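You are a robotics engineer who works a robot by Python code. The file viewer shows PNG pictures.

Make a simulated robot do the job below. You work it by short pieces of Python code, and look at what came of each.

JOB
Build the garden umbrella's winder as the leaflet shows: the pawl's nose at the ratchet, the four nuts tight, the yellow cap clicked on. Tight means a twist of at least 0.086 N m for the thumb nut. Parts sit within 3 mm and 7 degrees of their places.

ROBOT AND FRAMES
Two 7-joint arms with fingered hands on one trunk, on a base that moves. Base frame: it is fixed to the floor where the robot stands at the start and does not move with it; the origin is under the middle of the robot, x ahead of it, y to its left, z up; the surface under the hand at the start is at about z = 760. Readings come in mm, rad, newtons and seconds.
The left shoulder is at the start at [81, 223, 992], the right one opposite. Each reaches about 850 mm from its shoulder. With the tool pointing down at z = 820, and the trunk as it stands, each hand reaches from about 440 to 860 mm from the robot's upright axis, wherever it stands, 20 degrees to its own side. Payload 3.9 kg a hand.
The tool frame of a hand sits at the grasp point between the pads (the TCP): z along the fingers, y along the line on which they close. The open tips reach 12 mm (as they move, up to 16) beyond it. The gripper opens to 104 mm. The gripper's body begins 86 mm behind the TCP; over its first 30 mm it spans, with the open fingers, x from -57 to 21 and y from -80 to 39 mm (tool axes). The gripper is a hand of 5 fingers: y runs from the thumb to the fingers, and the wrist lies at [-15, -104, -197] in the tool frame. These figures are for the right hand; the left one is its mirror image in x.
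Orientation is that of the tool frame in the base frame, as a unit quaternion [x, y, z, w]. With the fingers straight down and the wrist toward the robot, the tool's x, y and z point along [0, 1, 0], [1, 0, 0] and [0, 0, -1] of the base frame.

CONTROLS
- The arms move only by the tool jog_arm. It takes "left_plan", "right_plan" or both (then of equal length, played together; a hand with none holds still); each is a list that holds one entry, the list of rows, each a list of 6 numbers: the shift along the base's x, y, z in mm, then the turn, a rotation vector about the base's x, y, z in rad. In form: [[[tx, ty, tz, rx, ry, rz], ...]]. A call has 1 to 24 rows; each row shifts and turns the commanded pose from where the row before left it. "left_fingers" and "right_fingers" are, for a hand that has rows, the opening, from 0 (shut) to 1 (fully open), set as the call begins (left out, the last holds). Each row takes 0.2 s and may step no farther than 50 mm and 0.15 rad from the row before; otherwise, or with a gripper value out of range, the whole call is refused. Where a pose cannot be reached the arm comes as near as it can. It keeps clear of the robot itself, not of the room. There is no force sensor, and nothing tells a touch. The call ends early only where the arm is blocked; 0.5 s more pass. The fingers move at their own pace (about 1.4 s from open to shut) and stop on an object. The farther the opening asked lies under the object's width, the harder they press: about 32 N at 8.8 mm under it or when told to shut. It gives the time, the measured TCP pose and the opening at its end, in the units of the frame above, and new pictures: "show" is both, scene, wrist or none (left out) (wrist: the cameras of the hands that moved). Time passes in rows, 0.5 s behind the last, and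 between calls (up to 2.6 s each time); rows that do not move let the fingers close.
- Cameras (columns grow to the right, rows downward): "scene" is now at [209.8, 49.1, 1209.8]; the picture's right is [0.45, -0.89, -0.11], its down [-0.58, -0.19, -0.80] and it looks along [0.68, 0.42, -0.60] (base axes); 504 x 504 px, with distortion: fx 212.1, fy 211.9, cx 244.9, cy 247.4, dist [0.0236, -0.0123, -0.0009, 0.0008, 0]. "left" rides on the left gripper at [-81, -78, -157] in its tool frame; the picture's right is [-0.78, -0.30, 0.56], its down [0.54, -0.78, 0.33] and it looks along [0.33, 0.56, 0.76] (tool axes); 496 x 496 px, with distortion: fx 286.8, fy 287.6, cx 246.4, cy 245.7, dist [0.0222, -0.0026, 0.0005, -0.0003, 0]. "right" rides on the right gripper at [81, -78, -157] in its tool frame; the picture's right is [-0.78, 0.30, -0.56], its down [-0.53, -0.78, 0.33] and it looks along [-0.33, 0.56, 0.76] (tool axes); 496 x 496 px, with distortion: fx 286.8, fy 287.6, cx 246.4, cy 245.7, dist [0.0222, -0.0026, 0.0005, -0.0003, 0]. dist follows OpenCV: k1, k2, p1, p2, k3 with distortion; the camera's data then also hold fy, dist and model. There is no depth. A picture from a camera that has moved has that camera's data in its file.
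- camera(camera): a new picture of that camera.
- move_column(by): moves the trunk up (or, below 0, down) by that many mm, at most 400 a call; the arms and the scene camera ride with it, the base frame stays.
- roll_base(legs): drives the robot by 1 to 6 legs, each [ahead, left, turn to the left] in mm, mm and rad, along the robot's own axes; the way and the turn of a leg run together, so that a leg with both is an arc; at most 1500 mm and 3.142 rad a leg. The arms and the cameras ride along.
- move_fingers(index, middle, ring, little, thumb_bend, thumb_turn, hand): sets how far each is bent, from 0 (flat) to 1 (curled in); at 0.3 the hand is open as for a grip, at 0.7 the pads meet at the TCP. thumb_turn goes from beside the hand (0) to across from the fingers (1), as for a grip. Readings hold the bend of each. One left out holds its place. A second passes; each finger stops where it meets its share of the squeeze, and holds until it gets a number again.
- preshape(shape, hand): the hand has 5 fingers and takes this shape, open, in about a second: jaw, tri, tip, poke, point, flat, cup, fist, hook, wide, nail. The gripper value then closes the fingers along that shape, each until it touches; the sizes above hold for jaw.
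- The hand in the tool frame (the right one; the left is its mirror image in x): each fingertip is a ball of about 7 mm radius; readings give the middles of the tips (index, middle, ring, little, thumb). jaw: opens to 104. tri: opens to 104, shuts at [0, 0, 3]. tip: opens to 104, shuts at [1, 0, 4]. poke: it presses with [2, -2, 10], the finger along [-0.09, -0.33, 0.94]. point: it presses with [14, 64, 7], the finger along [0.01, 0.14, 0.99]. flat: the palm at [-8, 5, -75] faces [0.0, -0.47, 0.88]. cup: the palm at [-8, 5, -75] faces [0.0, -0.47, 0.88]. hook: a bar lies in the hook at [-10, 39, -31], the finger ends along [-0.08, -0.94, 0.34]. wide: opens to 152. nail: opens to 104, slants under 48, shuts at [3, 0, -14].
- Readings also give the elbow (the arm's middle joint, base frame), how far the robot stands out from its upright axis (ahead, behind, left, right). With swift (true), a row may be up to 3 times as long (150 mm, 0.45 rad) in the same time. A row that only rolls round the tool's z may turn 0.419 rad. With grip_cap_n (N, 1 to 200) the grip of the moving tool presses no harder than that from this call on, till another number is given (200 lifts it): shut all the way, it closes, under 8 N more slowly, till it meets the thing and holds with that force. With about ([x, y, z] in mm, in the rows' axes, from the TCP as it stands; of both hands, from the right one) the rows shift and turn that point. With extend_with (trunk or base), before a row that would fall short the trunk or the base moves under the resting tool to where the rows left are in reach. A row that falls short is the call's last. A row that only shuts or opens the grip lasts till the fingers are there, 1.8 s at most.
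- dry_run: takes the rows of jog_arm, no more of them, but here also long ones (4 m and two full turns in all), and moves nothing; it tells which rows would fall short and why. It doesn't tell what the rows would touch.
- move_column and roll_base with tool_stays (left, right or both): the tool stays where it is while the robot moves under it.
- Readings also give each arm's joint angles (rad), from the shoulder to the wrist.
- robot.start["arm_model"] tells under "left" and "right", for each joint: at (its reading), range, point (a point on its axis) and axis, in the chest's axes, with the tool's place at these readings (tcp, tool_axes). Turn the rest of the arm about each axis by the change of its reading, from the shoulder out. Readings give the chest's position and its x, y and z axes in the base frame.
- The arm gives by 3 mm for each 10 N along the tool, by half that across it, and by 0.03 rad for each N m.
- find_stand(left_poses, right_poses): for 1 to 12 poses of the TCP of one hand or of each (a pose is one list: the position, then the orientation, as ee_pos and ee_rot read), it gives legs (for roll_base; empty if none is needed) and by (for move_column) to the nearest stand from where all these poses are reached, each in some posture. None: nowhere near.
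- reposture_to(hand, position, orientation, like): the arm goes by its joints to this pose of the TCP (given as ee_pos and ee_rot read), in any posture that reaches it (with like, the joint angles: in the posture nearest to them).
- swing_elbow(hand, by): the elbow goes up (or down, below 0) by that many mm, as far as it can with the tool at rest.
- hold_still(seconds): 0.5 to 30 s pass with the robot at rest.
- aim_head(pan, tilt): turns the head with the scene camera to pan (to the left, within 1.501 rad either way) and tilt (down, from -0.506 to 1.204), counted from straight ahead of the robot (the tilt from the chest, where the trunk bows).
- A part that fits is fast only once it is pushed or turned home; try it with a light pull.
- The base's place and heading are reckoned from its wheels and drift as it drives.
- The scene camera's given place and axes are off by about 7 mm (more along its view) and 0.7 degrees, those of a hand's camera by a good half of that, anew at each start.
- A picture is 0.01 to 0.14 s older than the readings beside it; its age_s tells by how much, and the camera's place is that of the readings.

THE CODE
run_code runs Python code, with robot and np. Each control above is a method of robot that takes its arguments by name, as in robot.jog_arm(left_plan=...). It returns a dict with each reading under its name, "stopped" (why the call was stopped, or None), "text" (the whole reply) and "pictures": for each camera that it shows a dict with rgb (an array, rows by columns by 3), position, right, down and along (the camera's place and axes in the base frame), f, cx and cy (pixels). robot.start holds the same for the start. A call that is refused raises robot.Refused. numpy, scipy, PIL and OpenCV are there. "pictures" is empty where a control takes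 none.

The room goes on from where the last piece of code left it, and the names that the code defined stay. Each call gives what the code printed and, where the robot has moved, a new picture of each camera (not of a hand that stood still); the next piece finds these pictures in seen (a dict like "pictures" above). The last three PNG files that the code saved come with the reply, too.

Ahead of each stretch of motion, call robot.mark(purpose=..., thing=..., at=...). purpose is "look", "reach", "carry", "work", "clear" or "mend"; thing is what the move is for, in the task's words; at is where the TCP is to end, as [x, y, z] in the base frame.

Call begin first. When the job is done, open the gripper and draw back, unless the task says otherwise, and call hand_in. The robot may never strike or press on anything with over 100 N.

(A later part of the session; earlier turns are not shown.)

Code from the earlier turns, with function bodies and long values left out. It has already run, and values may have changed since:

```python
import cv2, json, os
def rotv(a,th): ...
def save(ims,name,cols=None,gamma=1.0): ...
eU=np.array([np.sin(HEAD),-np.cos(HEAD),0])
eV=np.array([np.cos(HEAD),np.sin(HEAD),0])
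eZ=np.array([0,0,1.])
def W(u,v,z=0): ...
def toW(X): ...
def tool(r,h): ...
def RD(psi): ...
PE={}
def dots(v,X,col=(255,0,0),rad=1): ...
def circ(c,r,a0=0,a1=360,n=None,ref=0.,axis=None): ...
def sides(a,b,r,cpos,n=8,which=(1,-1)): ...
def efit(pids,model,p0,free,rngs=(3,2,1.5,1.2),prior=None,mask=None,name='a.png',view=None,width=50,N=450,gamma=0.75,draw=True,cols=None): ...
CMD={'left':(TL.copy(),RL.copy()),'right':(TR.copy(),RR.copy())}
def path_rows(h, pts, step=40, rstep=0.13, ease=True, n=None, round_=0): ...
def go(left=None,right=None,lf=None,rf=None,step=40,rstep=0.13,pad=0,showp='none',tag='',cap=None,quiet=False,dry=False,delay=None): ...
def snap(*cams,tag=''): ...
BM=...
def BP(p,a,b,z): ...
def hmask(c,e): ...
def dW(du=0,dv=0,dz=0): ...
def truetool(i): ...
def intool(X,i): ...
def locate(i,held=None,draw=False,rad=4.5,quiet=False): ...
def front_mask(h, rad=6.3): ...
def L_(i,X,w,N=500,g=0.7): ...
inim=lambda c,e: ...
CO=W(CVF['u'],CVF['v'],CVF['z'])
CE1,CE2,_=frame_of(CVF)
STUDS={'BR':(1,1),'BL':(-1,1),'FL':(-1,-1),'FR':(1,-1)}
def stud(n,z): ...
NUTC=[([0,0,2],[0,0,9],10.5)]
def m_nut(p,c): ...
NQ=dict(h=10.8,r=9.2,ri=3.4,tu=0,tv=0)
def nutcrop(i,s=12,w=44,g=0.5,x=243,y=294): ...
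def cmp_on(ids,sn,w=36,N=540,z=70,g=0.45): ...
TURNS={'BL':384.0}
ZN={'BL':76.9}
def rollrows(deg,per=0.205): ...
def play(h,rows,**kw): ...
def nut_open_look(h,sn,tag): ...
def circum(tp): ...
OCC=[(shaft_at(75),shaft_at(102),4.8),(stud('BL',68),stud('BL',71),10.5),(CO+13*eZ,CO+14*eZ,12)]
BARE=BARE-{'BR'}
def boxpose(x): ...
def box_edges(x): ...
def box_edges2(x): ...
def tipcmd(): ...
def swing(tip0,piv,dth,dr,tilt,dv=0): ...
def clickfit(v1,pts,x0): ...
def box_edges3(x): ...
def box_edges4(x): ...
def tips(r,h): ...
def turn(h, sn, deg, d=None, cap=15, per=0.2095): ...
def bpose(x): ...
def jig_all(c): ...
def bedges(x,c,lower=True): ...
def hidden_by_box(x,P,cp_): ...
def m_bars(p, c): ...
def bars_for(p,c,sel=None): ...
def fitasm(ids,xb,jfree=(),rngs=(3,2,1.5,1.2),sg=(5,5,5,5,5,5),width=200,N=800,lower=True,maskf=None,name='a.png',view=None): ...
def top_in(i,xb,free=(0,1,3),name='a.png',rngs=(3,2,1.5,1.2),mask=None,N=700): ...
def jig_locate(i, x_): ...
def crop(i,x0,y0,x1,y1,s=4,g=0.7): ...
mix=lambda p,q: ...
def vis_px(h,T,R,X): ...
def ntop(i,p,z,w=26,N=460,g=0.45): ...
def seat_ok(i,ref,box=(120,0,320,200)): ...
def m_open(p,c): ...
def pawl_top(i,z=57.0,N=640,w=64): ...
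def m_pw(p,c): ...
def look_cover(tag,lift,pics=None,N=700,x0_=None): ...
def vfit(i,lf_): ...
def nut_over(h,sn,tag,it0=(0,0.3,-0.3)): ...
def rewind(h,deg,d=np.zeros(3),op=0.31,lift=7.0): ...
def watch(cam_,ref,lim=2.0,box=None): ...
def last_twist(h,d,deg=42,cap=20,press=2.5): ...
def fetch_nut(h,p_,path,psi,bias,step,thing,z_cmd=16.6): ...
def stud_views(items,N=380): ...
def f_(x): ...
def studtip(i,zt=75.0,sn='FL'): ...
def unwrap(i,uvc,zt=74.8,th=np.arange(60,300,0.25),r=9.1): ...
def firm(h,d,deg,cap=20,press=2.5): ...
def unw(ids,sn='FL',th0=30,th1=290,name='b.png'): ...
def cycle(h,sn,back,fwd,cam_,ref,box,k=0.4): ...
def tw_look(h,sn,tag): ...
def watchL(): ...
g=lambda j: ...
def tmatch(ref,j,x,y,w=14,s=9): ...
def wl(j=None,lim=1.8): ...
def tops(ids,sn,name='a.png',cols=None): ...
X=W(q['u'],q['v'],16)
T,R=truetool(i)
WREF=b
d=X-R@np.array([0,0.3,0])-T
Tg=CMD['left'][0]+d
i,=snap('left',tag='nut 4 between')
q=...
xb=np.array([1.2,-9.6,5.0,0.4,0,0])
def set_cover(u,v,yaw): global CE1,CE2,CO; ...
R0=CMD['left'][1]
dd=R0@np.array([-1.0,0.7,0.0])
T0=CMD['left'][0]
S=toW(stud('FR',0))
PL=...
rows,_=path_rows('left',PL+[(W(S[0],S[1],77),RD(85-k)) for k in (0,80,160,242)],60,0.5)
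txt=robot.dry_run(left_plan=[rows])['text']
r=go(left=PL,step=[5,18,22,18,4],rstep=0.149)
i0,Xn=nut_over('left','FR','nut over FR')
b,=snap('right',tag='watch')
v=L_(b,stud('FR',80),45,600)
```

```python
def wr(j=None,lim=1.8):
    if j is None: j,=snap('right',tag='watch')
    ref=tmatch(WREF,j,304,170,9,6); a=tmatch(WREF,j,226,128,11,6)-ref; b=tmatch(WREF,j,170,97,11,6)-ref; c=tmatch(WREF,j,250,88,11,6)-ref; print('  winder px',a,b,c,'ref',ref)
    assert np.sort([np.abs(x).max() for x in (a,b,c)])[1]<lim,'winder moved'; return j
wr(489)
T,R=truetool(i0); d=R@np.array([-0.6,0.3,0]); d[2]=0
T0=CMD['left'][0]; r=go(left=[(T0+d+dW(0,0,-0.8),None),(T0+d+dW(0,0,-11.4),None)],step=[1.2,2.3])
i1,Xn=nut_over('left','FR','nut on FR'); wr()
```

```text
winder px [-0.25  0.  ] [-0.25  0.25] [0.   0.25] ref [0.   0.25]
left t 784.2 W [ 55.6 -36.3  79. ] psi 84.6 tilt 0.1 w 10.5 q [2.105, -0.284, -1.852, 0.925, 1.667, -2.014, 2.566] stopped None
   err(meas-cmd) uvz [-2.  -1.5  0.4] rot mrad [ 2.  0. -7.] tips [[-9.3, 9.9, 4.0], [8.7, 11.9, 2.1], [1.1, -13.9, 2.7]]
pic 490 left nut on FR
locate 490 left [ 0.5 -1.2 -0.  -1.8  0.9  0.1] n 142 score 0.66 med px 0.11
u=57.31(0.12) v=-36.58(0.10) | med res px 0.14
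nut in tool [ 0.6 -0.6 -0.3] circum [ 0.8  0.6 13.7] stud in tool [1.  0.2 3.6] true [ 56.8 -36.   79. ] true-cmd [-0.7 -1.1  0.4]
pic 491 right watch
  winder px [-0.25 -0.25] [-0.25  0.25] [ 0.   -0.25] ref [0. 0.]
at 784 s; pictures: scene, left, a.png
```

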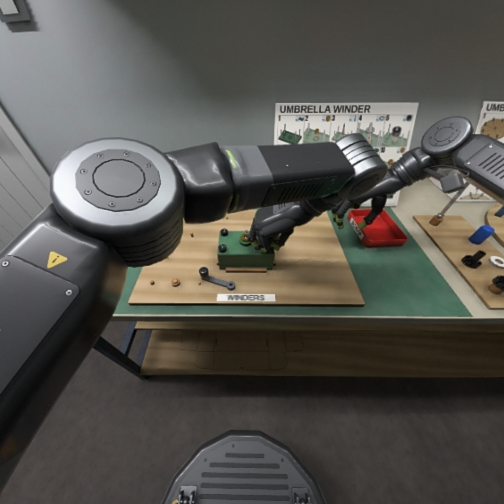

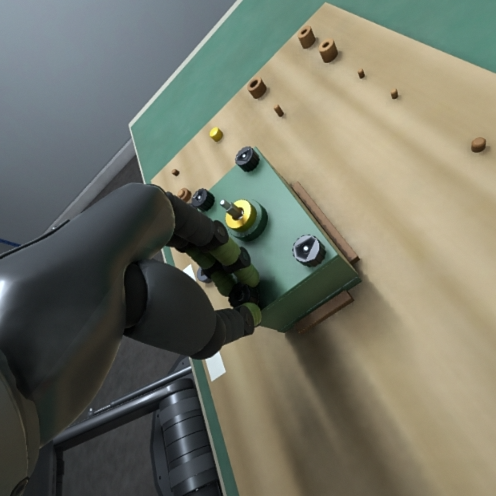

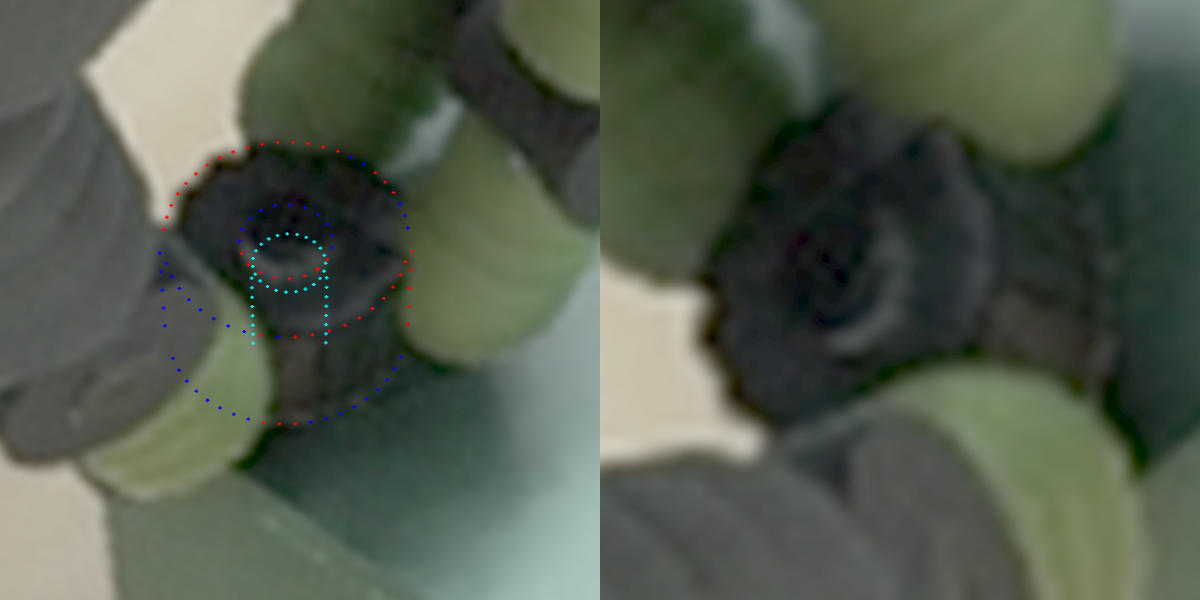

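```python
robot.mark(purpose='work',thing='the fourth thumb nut',at=[float(x) for x in CMD['left'][0]])
r=play('left',rollrows(-242,0.2)); TURNS['FR']=242; ZN['FR']=78-242/360; print(circum(r['left_fingertips'])); BARE.discard('FR')
a,=snap('left',tag='FR on 1'); wr(); locate(a,('left',NUTC)); print(toW(truetool(a)[0]),toW(CMD['left'][0]))
save([nutcrop(a)]+cmp_on([a],'FR',N=528),'b.png')
```

```text
left t 789.2 psi -157.0 err [-2.6 -1.   0.4] rot [ -3.  -1. -11.] tips [[-9.3, 9.9, 4.0], [8.7, 12.5, 3.1], [-1.1, -13.8, 2.6]] None
[ 1.2  0.8 13.9]
pic 492 left FR on 1
pic 493 right watch
  winder px [-0.25  0.  ] [0.   0.75] [0.5 1. ] ref [0.  0.5]
locate 492 left [-1.5 -0.6 -2.2 -1.4 -3.2 -6.5] n 135 score 0.54 med px 0.17
[ 55.35621895 -37.41276134  76.80180968] [ 57.55962176 -34.86048854  78.6       ]
at 789 s; pictures: scene, left, b.png
```

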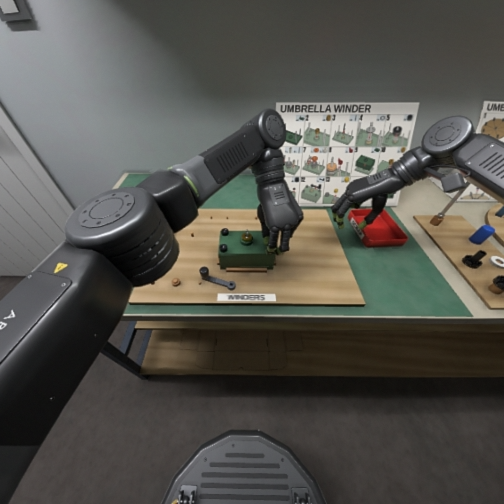

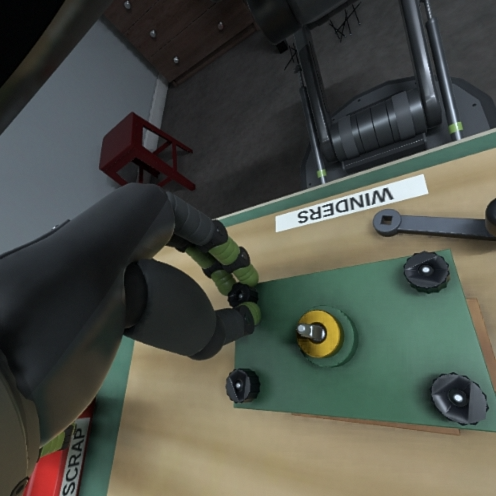

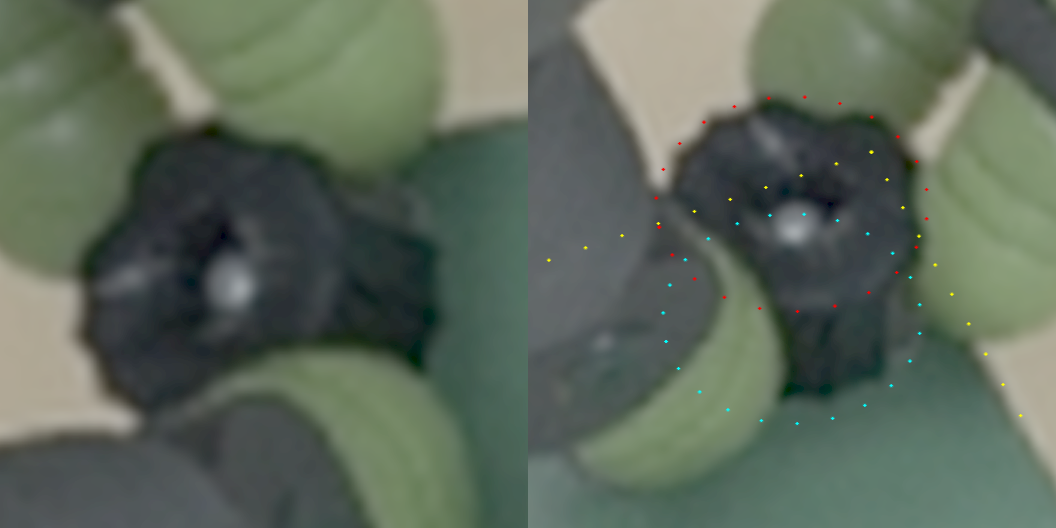

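```python
def cycleL(sn,back,fwd,k=0.4):
    r=rewind('left',back); wr()
    i,d,v=nut_open_look('left',sn,sn+' open'); T=toW(truetool(i)[0]); print(toW(CMD['left'][0]).round(1),T.round(1)); assert np.linalg.norm(d)<3.2
    r=turn('left',sn,fwd,d*k,cap=10); wr()
    a,=snap('left',tag=sn+' after'); locate(a,('left',NUTC)); print(toW(truetool(a)[0]).round(1),toW(CMD['left'][0]).round(1))
    save([v['rgb'],cv2.resize(nutcrop(a),(500,500))]+cmp_on([a],sn,N=500),'b.png'); return a
a=cycleL('FR',242,242)
```

```text
left t 794.4 psi 85.0 err [-0.9 -0.8  0.4] rot [-2.  2. -7.] tips [[-8.6, 22.9, 3.5], [9.2, 23.2, 4.0], [-0.1, -23.8, 3.6]] None
pic 494 right watch
  winder px [ 0.   -0.25] [0.25 0.25] [1.25 0.75] ref [-0.25  0.25]
pic 495 left FR open
u=56.46(0.08) v=-37.13(0.06) | med res px 0.20
nut in tool [ 0.6 -0.7  0.7] correction [ 0.8 -0.7  0.2]
[ 57.6 -34.9  78.6] [ 55.9 -36.4  78. ]
left t 800.9 psi -157.0 err [ 0.1 -2.  -0.1] rot [-6.  1. -9.] tips [[-9.2, 11.3, 4.2], [8.9, 8.4, 4.9], [0.2, -15.4, 3.6]] None
  circum [-1.8 -0.7 14.1] turns 482
pic 496 right watch
  winder px [-0.25  0.  ] [0. 0.] [0.25 0.5 ] ref [-0.5   0.25]
pic 497 left FR after
locate 497 left [-0.6  0.3 -2.   0.3 -2.9  2.7] n 124 score 0.66 med px 0.14
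[ 57.6 -37.7  76.6] [ 57.9 -35.1  78.7]
at 801 s; pictures: scene, b.png
```

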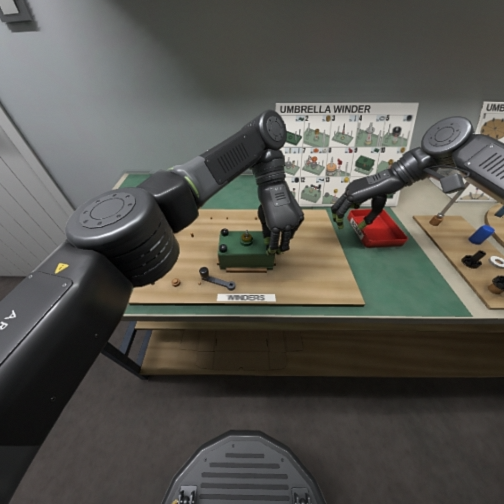

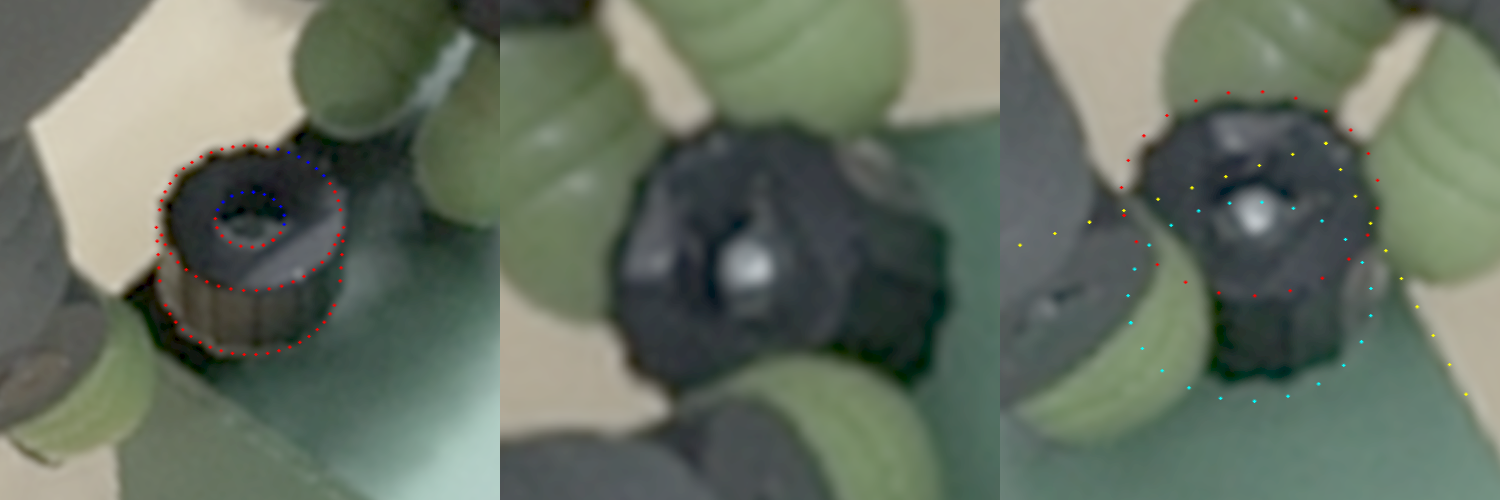

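```python
a=cycleL('FR',242,242); a=cycleL('FR',242,242)
```

```text
left t 806.1 psi 85.0 err [-1.2 -1.6  0.4] rot [-4.  2. -7.] tips [[-8.8, 22.6, 4.0], [8.9, 23.7, 4.3], [-0.4, -23.8, 3.1]] None
pic 498 right watch
  winder px [ 0.  -0.5] [ 0.   -0.25] [0.5  0.25] ref [-0.5   0.25]
pic 499 left FR open
u=56.43(0.08) v=-37.33(0.07) | med res px 0.20
nut in tool [ 1.1 -0.5  1.6] correction [ 0.6 -1.2 -0.7]
[ 57.9 -35.1  78.7] [ 56.1 -36.2  78.2]
left t 813.2 psi -157.0 err [ 0.5 -1.6 -0.8] rot [  0.   0. -11.] tips [[-9.4, 9.9, 4.9], [8.9, 9.8, 3.9], [0.9, -15.8, 3.8]] None
  circum [-0.3 -0.9 14.1] turns 722
pic 500 right watch
  winder px [-0.25 -0.25] [ 0.   -0.25] [0.   0.25] ref [-0.5  0. ]
pic 501 left FR after
locate 501 left [-1.3  1.2 -1.8 -0.9 -0.7  1.4] n 122 score 0.68 med px 0.16
[ 57.2 -38.4  75.8] [ 58.1 -35.6  78.4]
left t 819.1 psi 85.0 err [-1.  -0.4 -0.6] rot [-2.  4. -9.] tips [[-9.2, 22.8, 3.8], [8.6, 22.6, 4.5], [-0.2, -24.0, 2.9]] None
pic 502 right watch
  winder px [-0.25 -0.5 ] [ 0.   -0.25] [0.25 0.5 ] ref [-0.5   0.25]
pic 503 left FR open
u=56.29(0.09) v=-37.34(0.07) | med res px 0.20
nut in tool [ 0.1 -0.2  1.4] correction [ 0.4 -0.2 -0.5]
[ 58.1 -35.6  78.4] [ 56.1 -37.2  77.3]
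left t 825.1 psi -157.0 err [2.8 0.  1.5] rot [-14.  -4.  -9.] tips [[-8.2, 0.0, 2.2], [10.6, 1.6, 0.6], [0.1, 3.4, -1.7]] None
  circum [  3.1 -21.6  24.4] turns 962
pic 504 right watch
  winder px [-0.25 -1.  ] [-0.75 -1.25] [-5.5 -5.5] ref [-0.5 -0.5]
pic 505 left FR after
locate 505 left [ 1.9 -1.8  0.2  0.  -0.6  0.2] n 120 score 0.06 med px 0.26
[ 63.1 -34.   79.9] [ 58.2 -35.7  78.2]
at 826 s; pictures: scene, left, b.png
```

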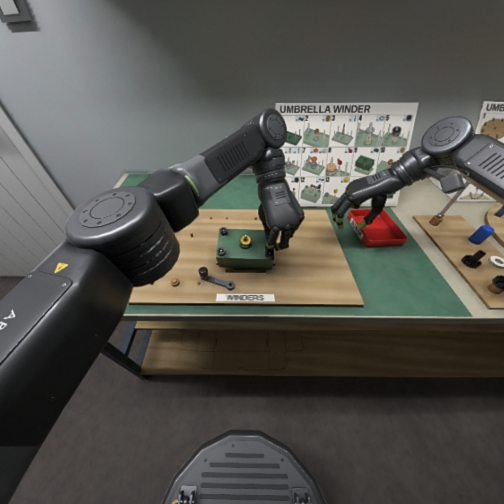

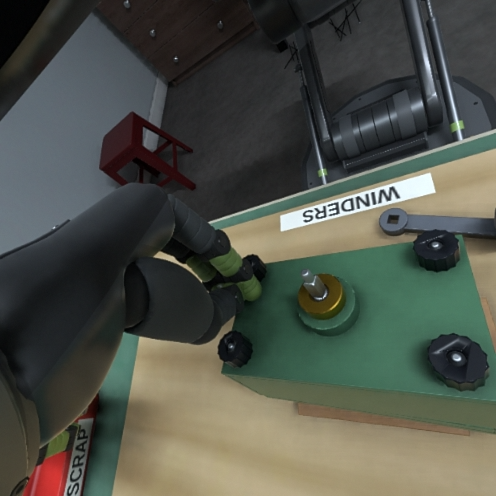

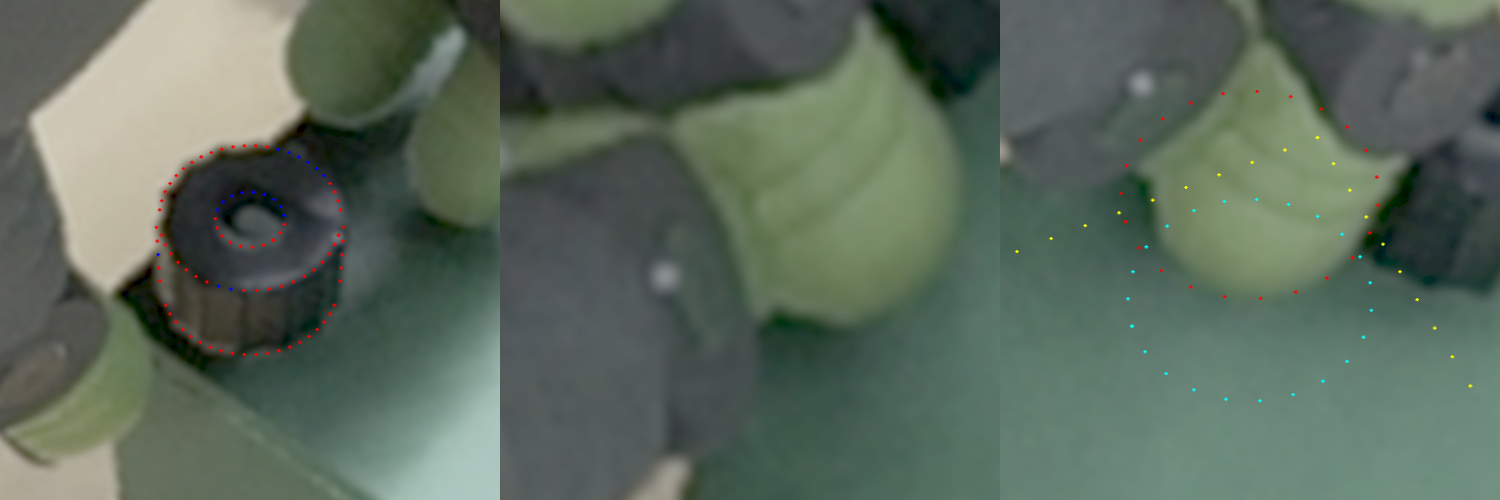

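```python
s,=snap('scene',tag='tipped'); PE[505]=np.array([-1.0,0.6,-1.5,0,0,0]); PE[504]=PE[489].copy()
best=None
for ta in (10,15,20):
    x0_=np.array([1.3,-10.1-38.8*(1-np.cos(np.radians(ta))),5+38.8*np.sin(np.radians(ta)),1,ta,0]); print(ta,top_in([504,505],x0_,free=(0,1,2,3,4,5),rngs=(8,6,4,3,2,1.5,1.2),mask=lambda c,e: inim(c,e)*(hmask(c,e) if c['cam']=='left' else 1),name='a.png' if ta==15 else None).round(1))
save([L_(505,W(52,-42,72),80,800,0.55),L_(504,W(40,-25,60),130,800,0.6)],'b.png'); save([crop(s,190,180,320,310,7)],'c.png'); print(toW(truetool(505)[0]))
```

```text
pic 506 scene tipped
u=0.78(0.14) v=-7.57(0.16) z=14.16(0.23) yaw=-2.00(0.08) ta=16.53(0.16) tb=-0.55(0.19) | med res px 0.15
10 [ 0.8 -7.6 14.2 -2.  16.5 -0.5]
u=0.78(0.13) v=-7.54(0.15) z=14.21(0.23) yaw=-2.01(0.08) ta=16.55(0.15) tb=-0.52(0.19) | med res px 0.15
15 [ 0.8 -7.5 14.2 -2.  16.6 -0.5]
u=-1.81(0.18) v=-9.10(0.21) z=17.65(0.29) yaw=-1.64(0.11) ta=16.27(0.21) tb=2.42(0.23) | med res px 0.21
20 [-1.8 -9.1 17.7 -1.6 16.3  2.4]
[ 60.28669797 -36.57039852  78.2       ]
at 829 s; pictures: a.png, b.png, c.png
```

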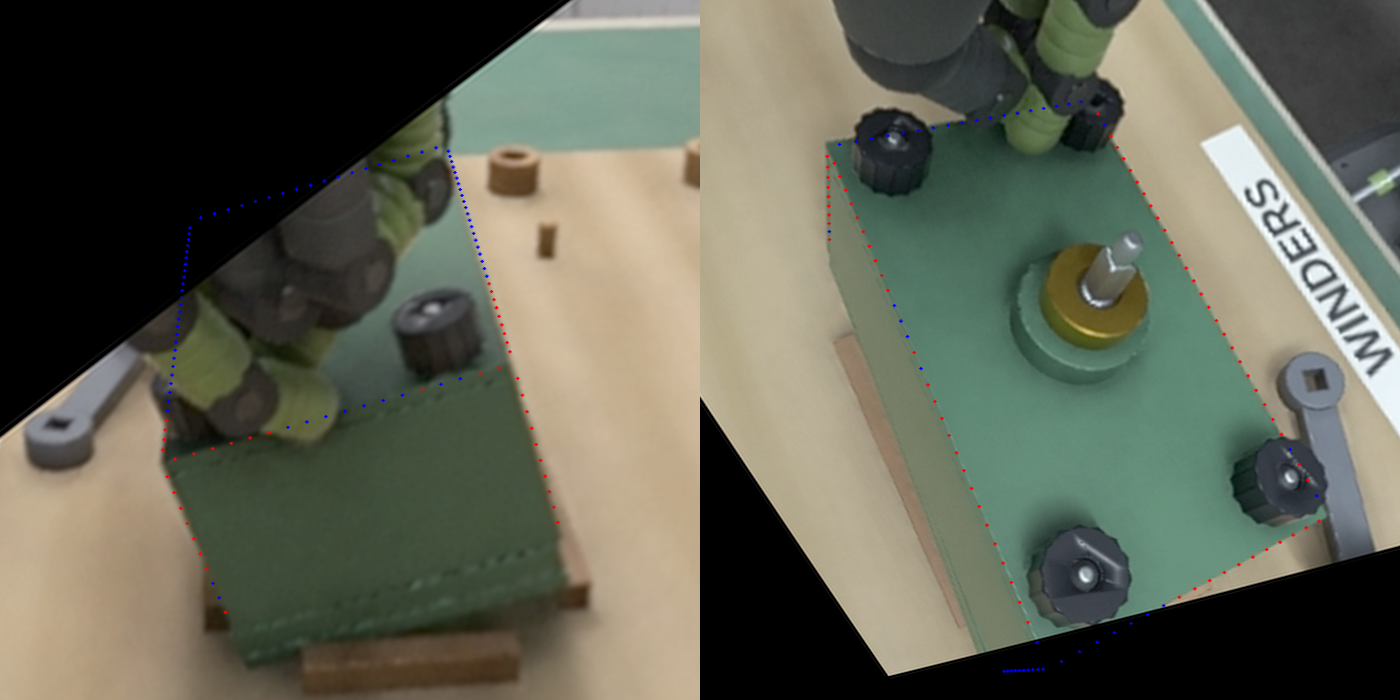

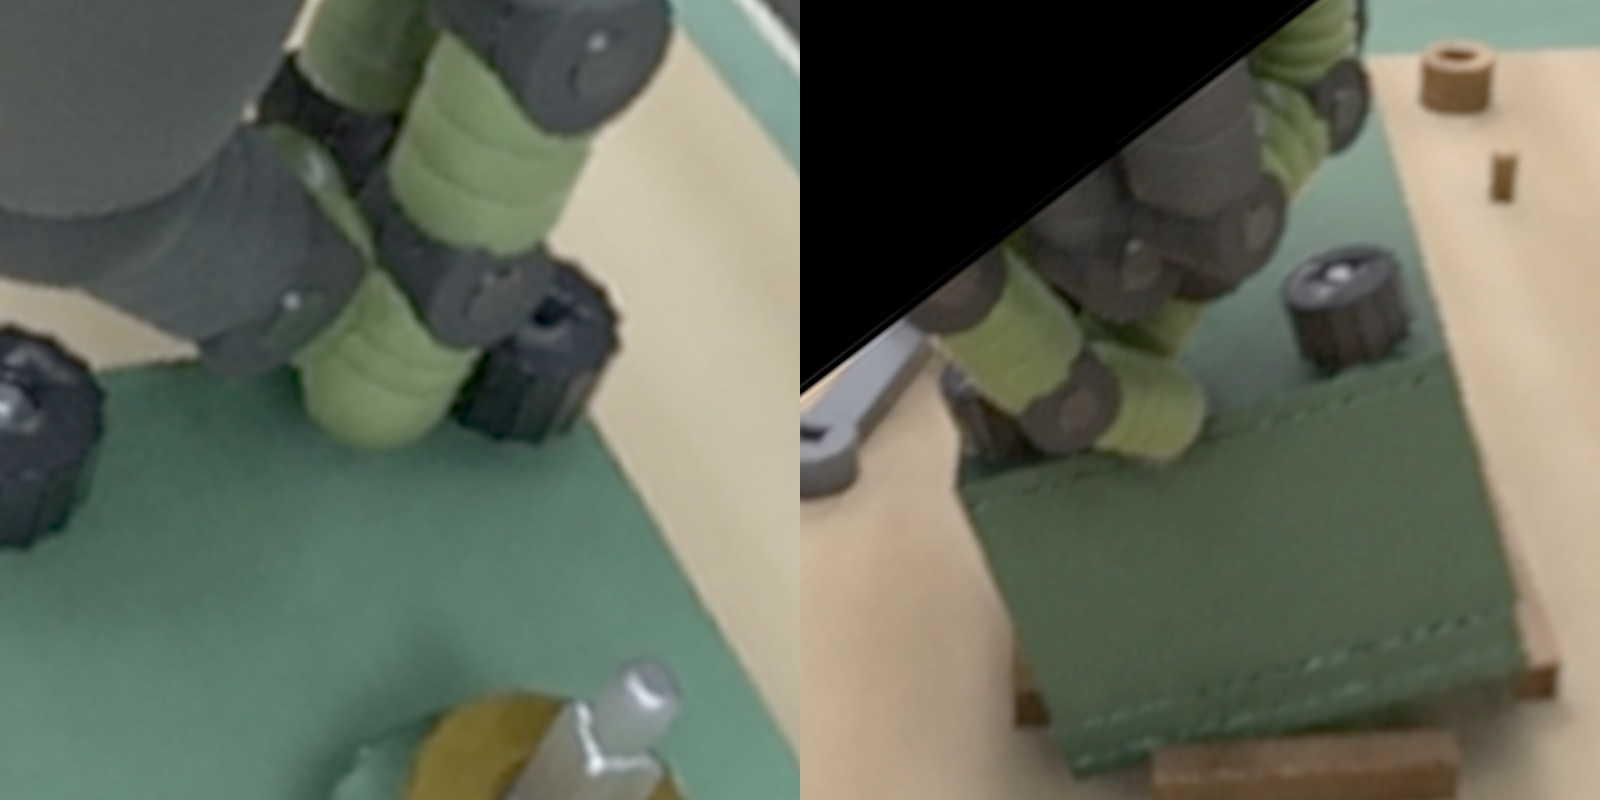

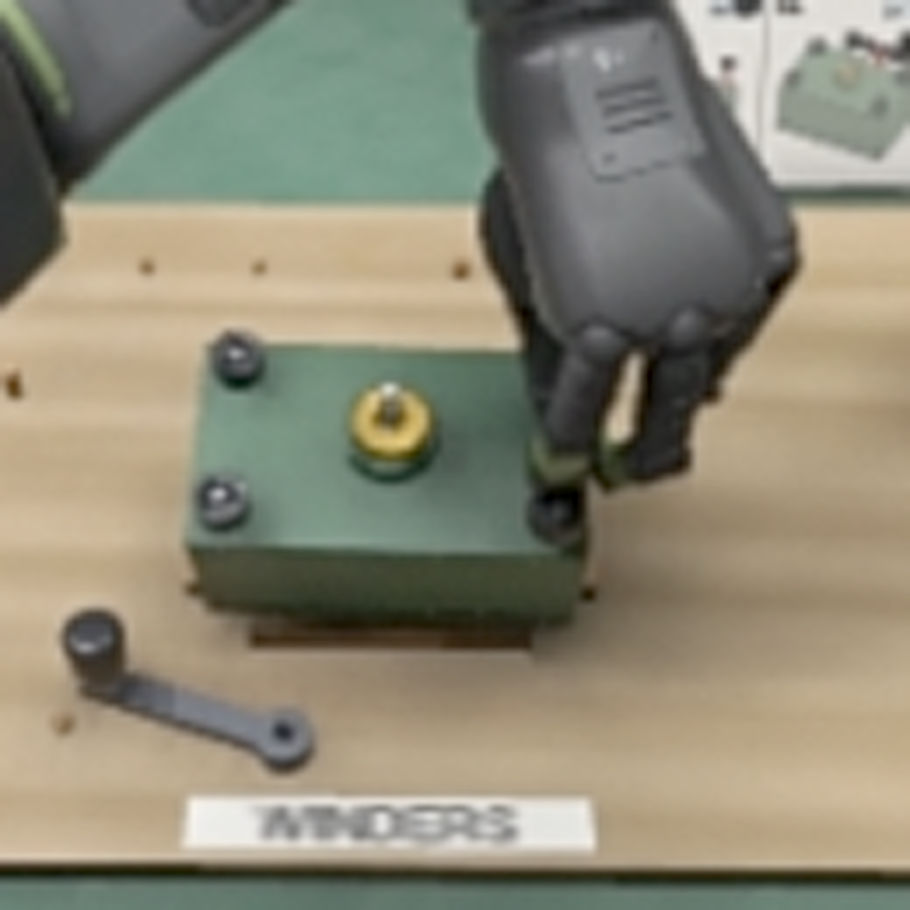

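```python
robot.mark(purpose='mend',thing='the tipped winder',at=[float(x) for x in CMD['left'][0]+dW(0,20,-2)])
r=play('left',[list(dW(0.0,2.25,-0.1))+[0,0,0]]*4)
def lean(x0_,name='a.png'):
    a,b=snap('left','right',tag='lean'); PE[b]=PE[489].copy(); PE[a]=np.array([-1.0,0.6,-1.2,0,0,0])
    x=top_in([a,b],np.array(x0_,float),free=(0,1,2,3,4,5),rngs=(8,6,4,3,2,1.5,1.2),mask=lambda c,e: inim(c,e)*(hmask(c,e) if c['cam']=='left' else 1),name=name,N=800); print(x.round(1),toW(truetool(a)[0]).round(1)); return a,b,x
a,b,x=lean([0.8,-7.5,10.5,-2,9,0])
```

```text
left t 830.8 psi -157.0 err [-0.6 -0.2 -0.1] rot [ 0.  0. -9.] tips [[-7.8, -1.7, 1.3], [10.5, -0.3, 1.1], [-0.9, 3.2, -1.0]] None
pic 507 left lean
pic 508 right lean
u=-0.19(0.15) v=-9.76(0.16) z=9.41(0.17) yaw=0.24(0.05) ta=7.05(0.17) tb=-0.11(0.17) | med res px 0.17
[-0.2 -9.8  9.4  0.2  7.  -0.1] [ 56.9 -27.8  76.5]
at 831 s; pictures: scene, left, a.png
```

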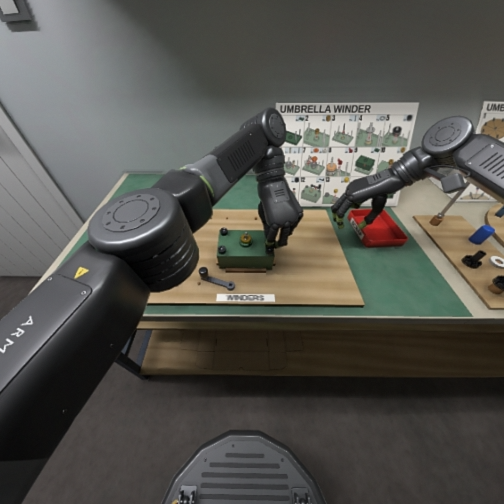

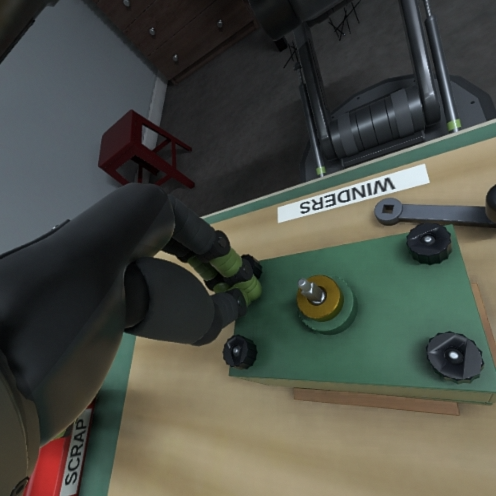

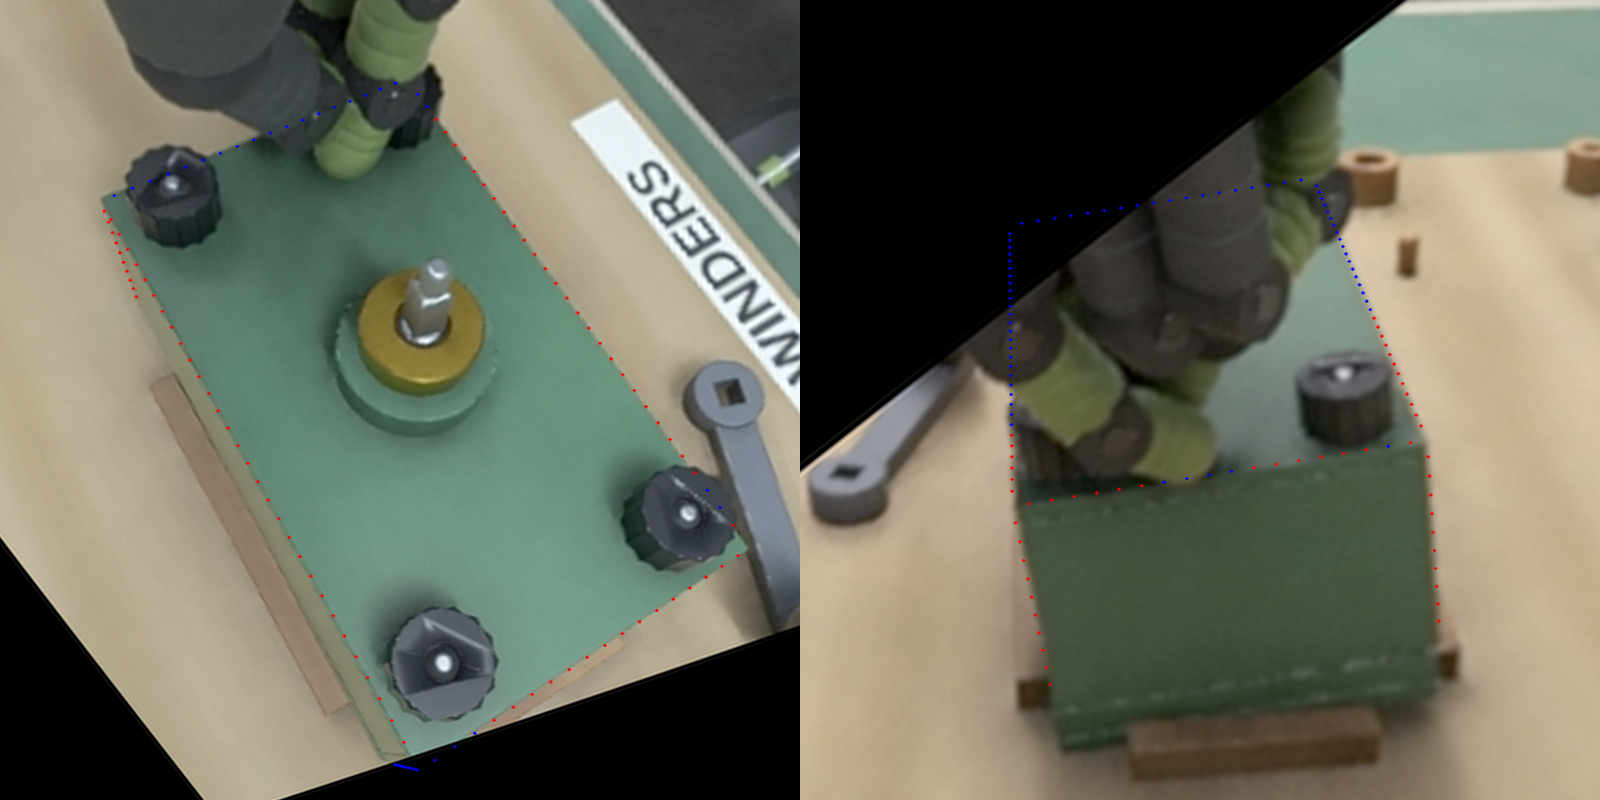

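```python
r=play('left',[list(dW(0.2,2.1,-0.05))+[0,0,0]]*5)
a,b,x=lean([0.2,-9.8,5.5,0.2,0.5,0])
```

```text
left t 833.2 psi -157.0 err [-2.1 -9.8 -0.1] rot [  4.  -9. -11.] tips [[-7.7, -4.6, 0.6], [8.9, -5.1, 0.5], [0.0, 4.0, -0.4]] None
pic 509 left lean
pic 510 right lean
u=-0.47(0.21) v=-9.54(0.19) z=4.86(0.30) yaw=0.19(0.06) ta=3.84(0.20) tb=-1.33(0.25) | med res px 0.16
[-0.5 -9.5  4.9  0.2  3.8 -1.3] [ 56.4 -26.9  76.3]
at 833 s; pictures: scene, a.png
```

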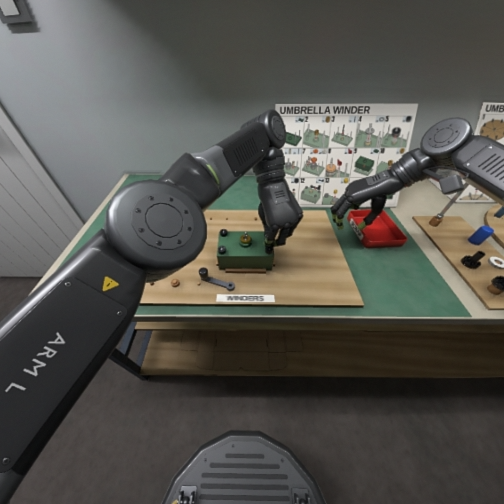

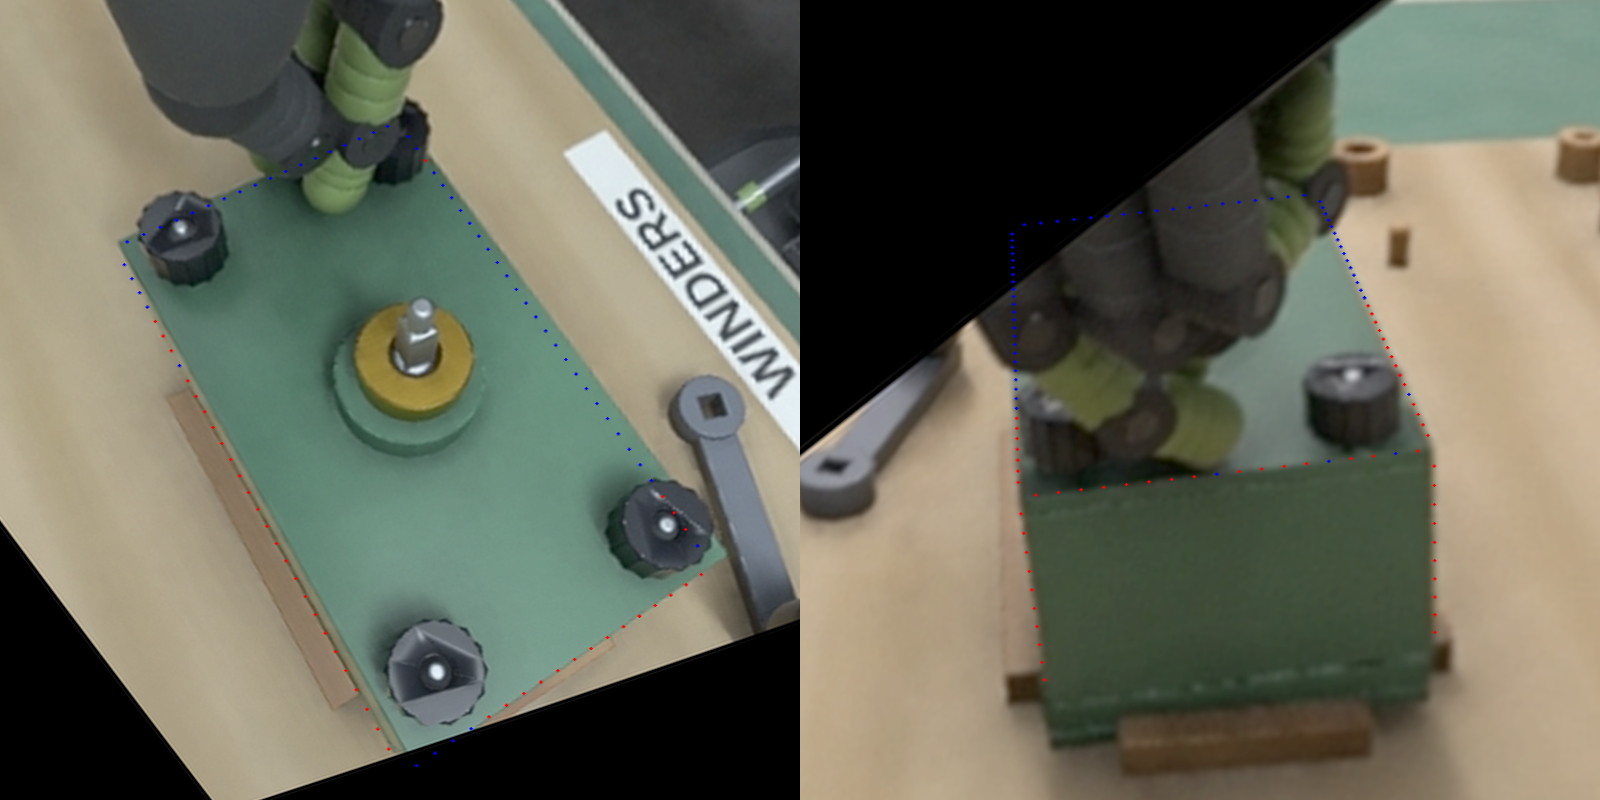

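```python
print(r['text'][:900]); T,R=tool(r,'left'); print(toW(T),toW(CMD['left'][0]))
print(robot.dry_run(left_plan=[[[0.,0,0,0,0,0]]])['text'][:700])
print(robot.dry_run(left_plan=[[[float(x) for x in dW(0.3,2,0.3)]+[0,0,0.075]]*4])['text'][:700])
```

```text
t: 833.2
left_ee_pos: [563.2, 223.8, 845.5]
left_ee_rot: [0.868, -0.497, 0.003, -0.004]
left_gripper_width: 0.1
left_shape: tri
left_bend: [0.73, 0.74, 1.0, 1.0, 0.74, 1.0]
left_fingertips: [[-7.7, -4.6, 0.6], [8.9, -5.1, 0.5], [24.6, -4.2, -64.8], [37.6, -4.9, -70.1], [0.0, 4.0, -0.4]]
left_joint angles: [1.991, -0.314, -2.213, 0.248, 2.806, -1.946, -2.142]
left_elbow: [368.1, 360.7, 1031.9]
left hand out of reach, approached as far as the arm can: row 5 (row 5: joint 5 at its end (1 is at the shoulder); short by 4.0 mm and 0.0 rad)
right_ee_pos: [667.5, 25.5, 840.1]
right_ee_rot: [0.017, 1.0, -0.001, 0.001]
right_gripper_width: 35.8
right_shape: tri
right_bend: [0.57, 0.57, 0.95, 0.96, 0.56, 1.0]
right_fingertips: [[8.4, 24.4, 4.1], [-7.9, 25.0, 2.9], [-24.9, -6.6, -56.4], [-36.9, -8.0, -61.4], [-0.2, -25.1, 3.1]]
right_joint angles: [1.922, 0.752, -1.595, 1.03, 2.192, -1.363, -1.159]

[ 57.12713553 -26.02634023  77.5       ] [ 59.24552467 -16.17988739  77.57035899]
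every row is in reach
left fingertips at the last pose, as now bent (base frame): [[562.0, 233.0, 844.0], [571.0, 219.0, 845.0], [577.0, 205.0, 910.0], [584.0, 195.0, 916.0], [558.0, 223.0, 846.0]]
every row is in reach
left fingertips at the last pose, as now bent (base frame): [[567.0, 232.0, 845.0], [580.0, 222.0, 846.0], [590.0, 211.0, 911.0], [600.0, 203.0, 917.0], [567.0, 222.0, 847.0]]
at 833 s; pictures: scene
```

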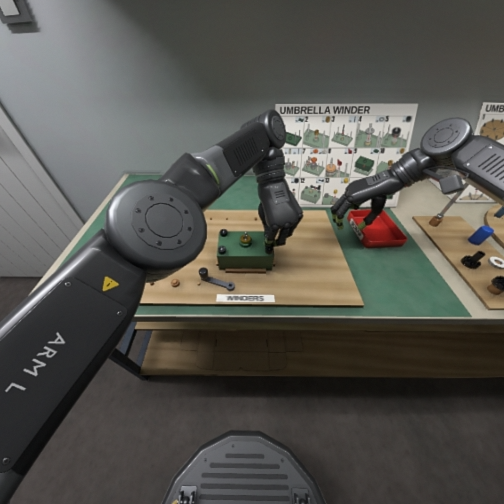

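```python
R=CMD['left'][1]; tp=np.array(r['left_fingertips']); P=np.array([[562,233,844],[571,219,845],[577,205,910],[584,195,916],[558,223,846.]]); Tn=(P-tp@R.T).mean(0); print(toW(Tn)); CMD['left']=(Tn,R)
r=play('left',[list(dW(0.1,2.2,0.4))+[0,0,0.07]]*5)
a,b,x=lean([0.2,-9.8,5.5,0.2,0.5,0])
```

```text
[ 56.33030932 -27.80392955  77.36      ]
left t 834.8 psi -136.9 err [-0.7  1.4 -0.3] rot [  2. -11. -10.] tips [[-7.7, -0.4, 2.3], [9.0, -3.1, -0.1], [-1.1, 5.3, -0.7]] None
pic 511 left lean
pic 512 right lean
u=-1.71(0.13) v=-10.14(0.18) z=4.98(0.11) yaw=0.45(0.05) ta=0.32(0.22) tb=0.90(0.11) | med res px 0.20
[ -1.7 -10.1   5.    0.4   0.3   0.9] [ 55.4 -16.3  77.9]
at 835 s; pictures: scene, left, a.png
```

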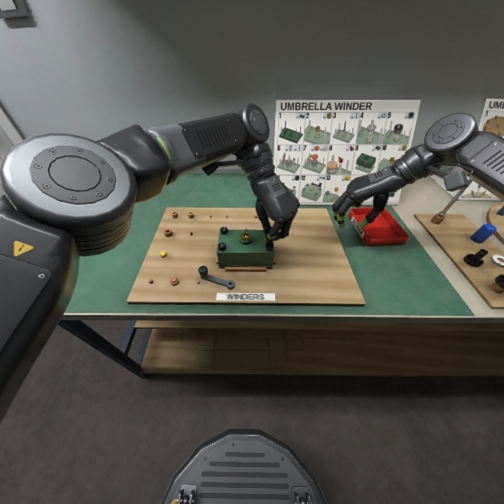

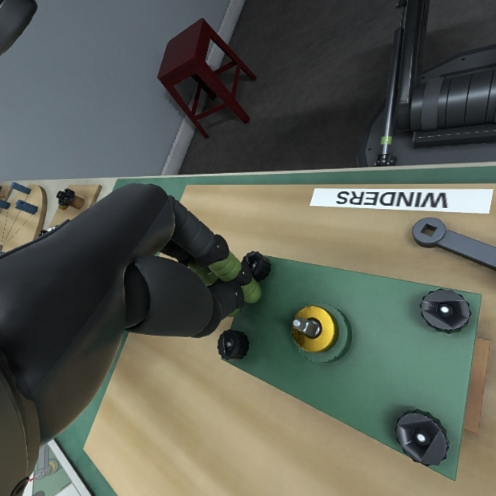

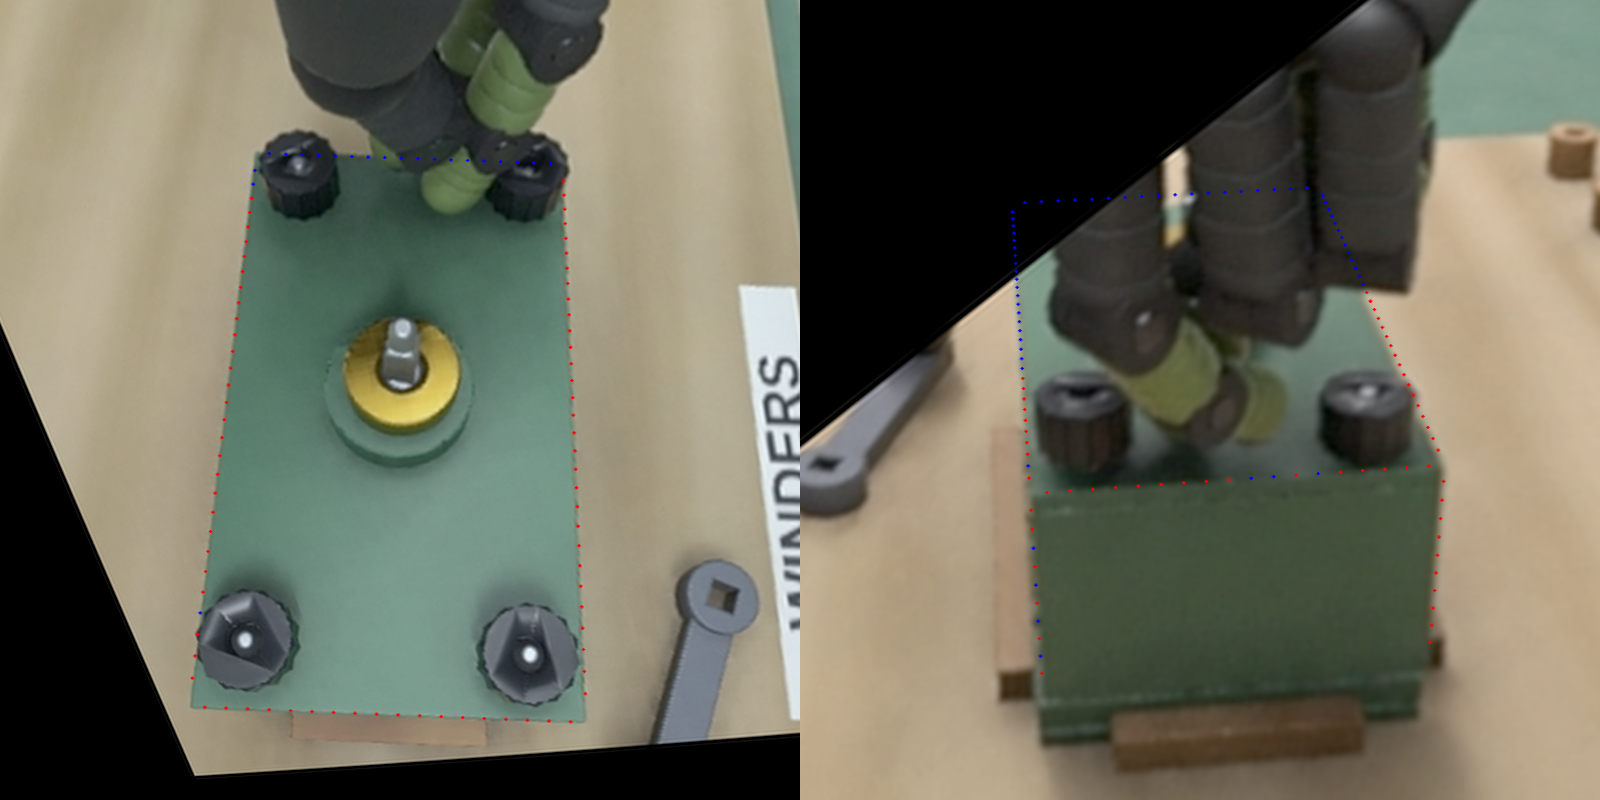

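```python
wr(512,99); xb=np.array([0.3,-10,5.0,0.4,0,0])
for j in (511,512): jig_locate(j,xb)
x=top_in([511,512],xb,name=None); print(x.round(2))
du,dv,dy=x[0]-1.3,x[1]+10.15,x[3]-1.05
set_cover(x[0],x[1],x[3]); BM.update(u=BM['u']+du,v=BM['v']+dv,yaw=BM['yaw']+dy)
def occ_update(): OCC[:]=[(BP(BM,0,0,82),BP(BM,0,0,102),4.8),(BP(BM,0,0,79),BP(BM,0,0,80),12)]+[(stud(n,68),stud(n,71),10.5) for n in STUDS]
occ_update()
for j in (511,512): locate(j)
vs=[]
for n in ('FR','BR'):
    S=toW(stud(n,0)); q,v=efit([511,512],m_nut,dict(NQ,u=S[0],v=S[1],z=75.5),['u','v','z'],rngs=(2.5,1.5,1.2),width=40,N=450,name=None,gamma=0.5); vs+=v; print(n,S.round(1))
save(vs,'a.png'); save([L_(512,W(55,-10,70),90,1000,0.55)],'b.png')
```

```text
winder px [-0.5  -0.25] [ 0.   -1.25] [-0.5  0. ] ref [-0.75 -0.75]
511 [-0.6 -0.1  0.8  0.2  0.1  0.2]
512 [ 1.2  0.   0.6  0.2 -0.1  0.1]
u=-0.14(0.03) v=-9.52(0.03) yaw=0.52(0.05) | med res px 0.20
[-0.14 -9.52  5.    0.52  0.    0.  ]
locate 511 left [-0.1 -0.3 -1.3 -0.8 -0.1 -0.9] n 131 score 0.69 med px 0.12
locate 512 right [1.3 0.3 0.1 0.4 1.1 0. ] n 90 score 0.56 med px 0.17
u=55.98(0.07) v=-37.49(0.07) z=76.10(0.08) | med res px 0.28
FR [ 54.8 -36.9   0. ]
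u=54.97(0.06) v=16.98(0.04) z=74.85(0.06) | med res px 0.21
BR [54.7 17.1  0. ]
at 835 s; pictures: a.png, b.png
```

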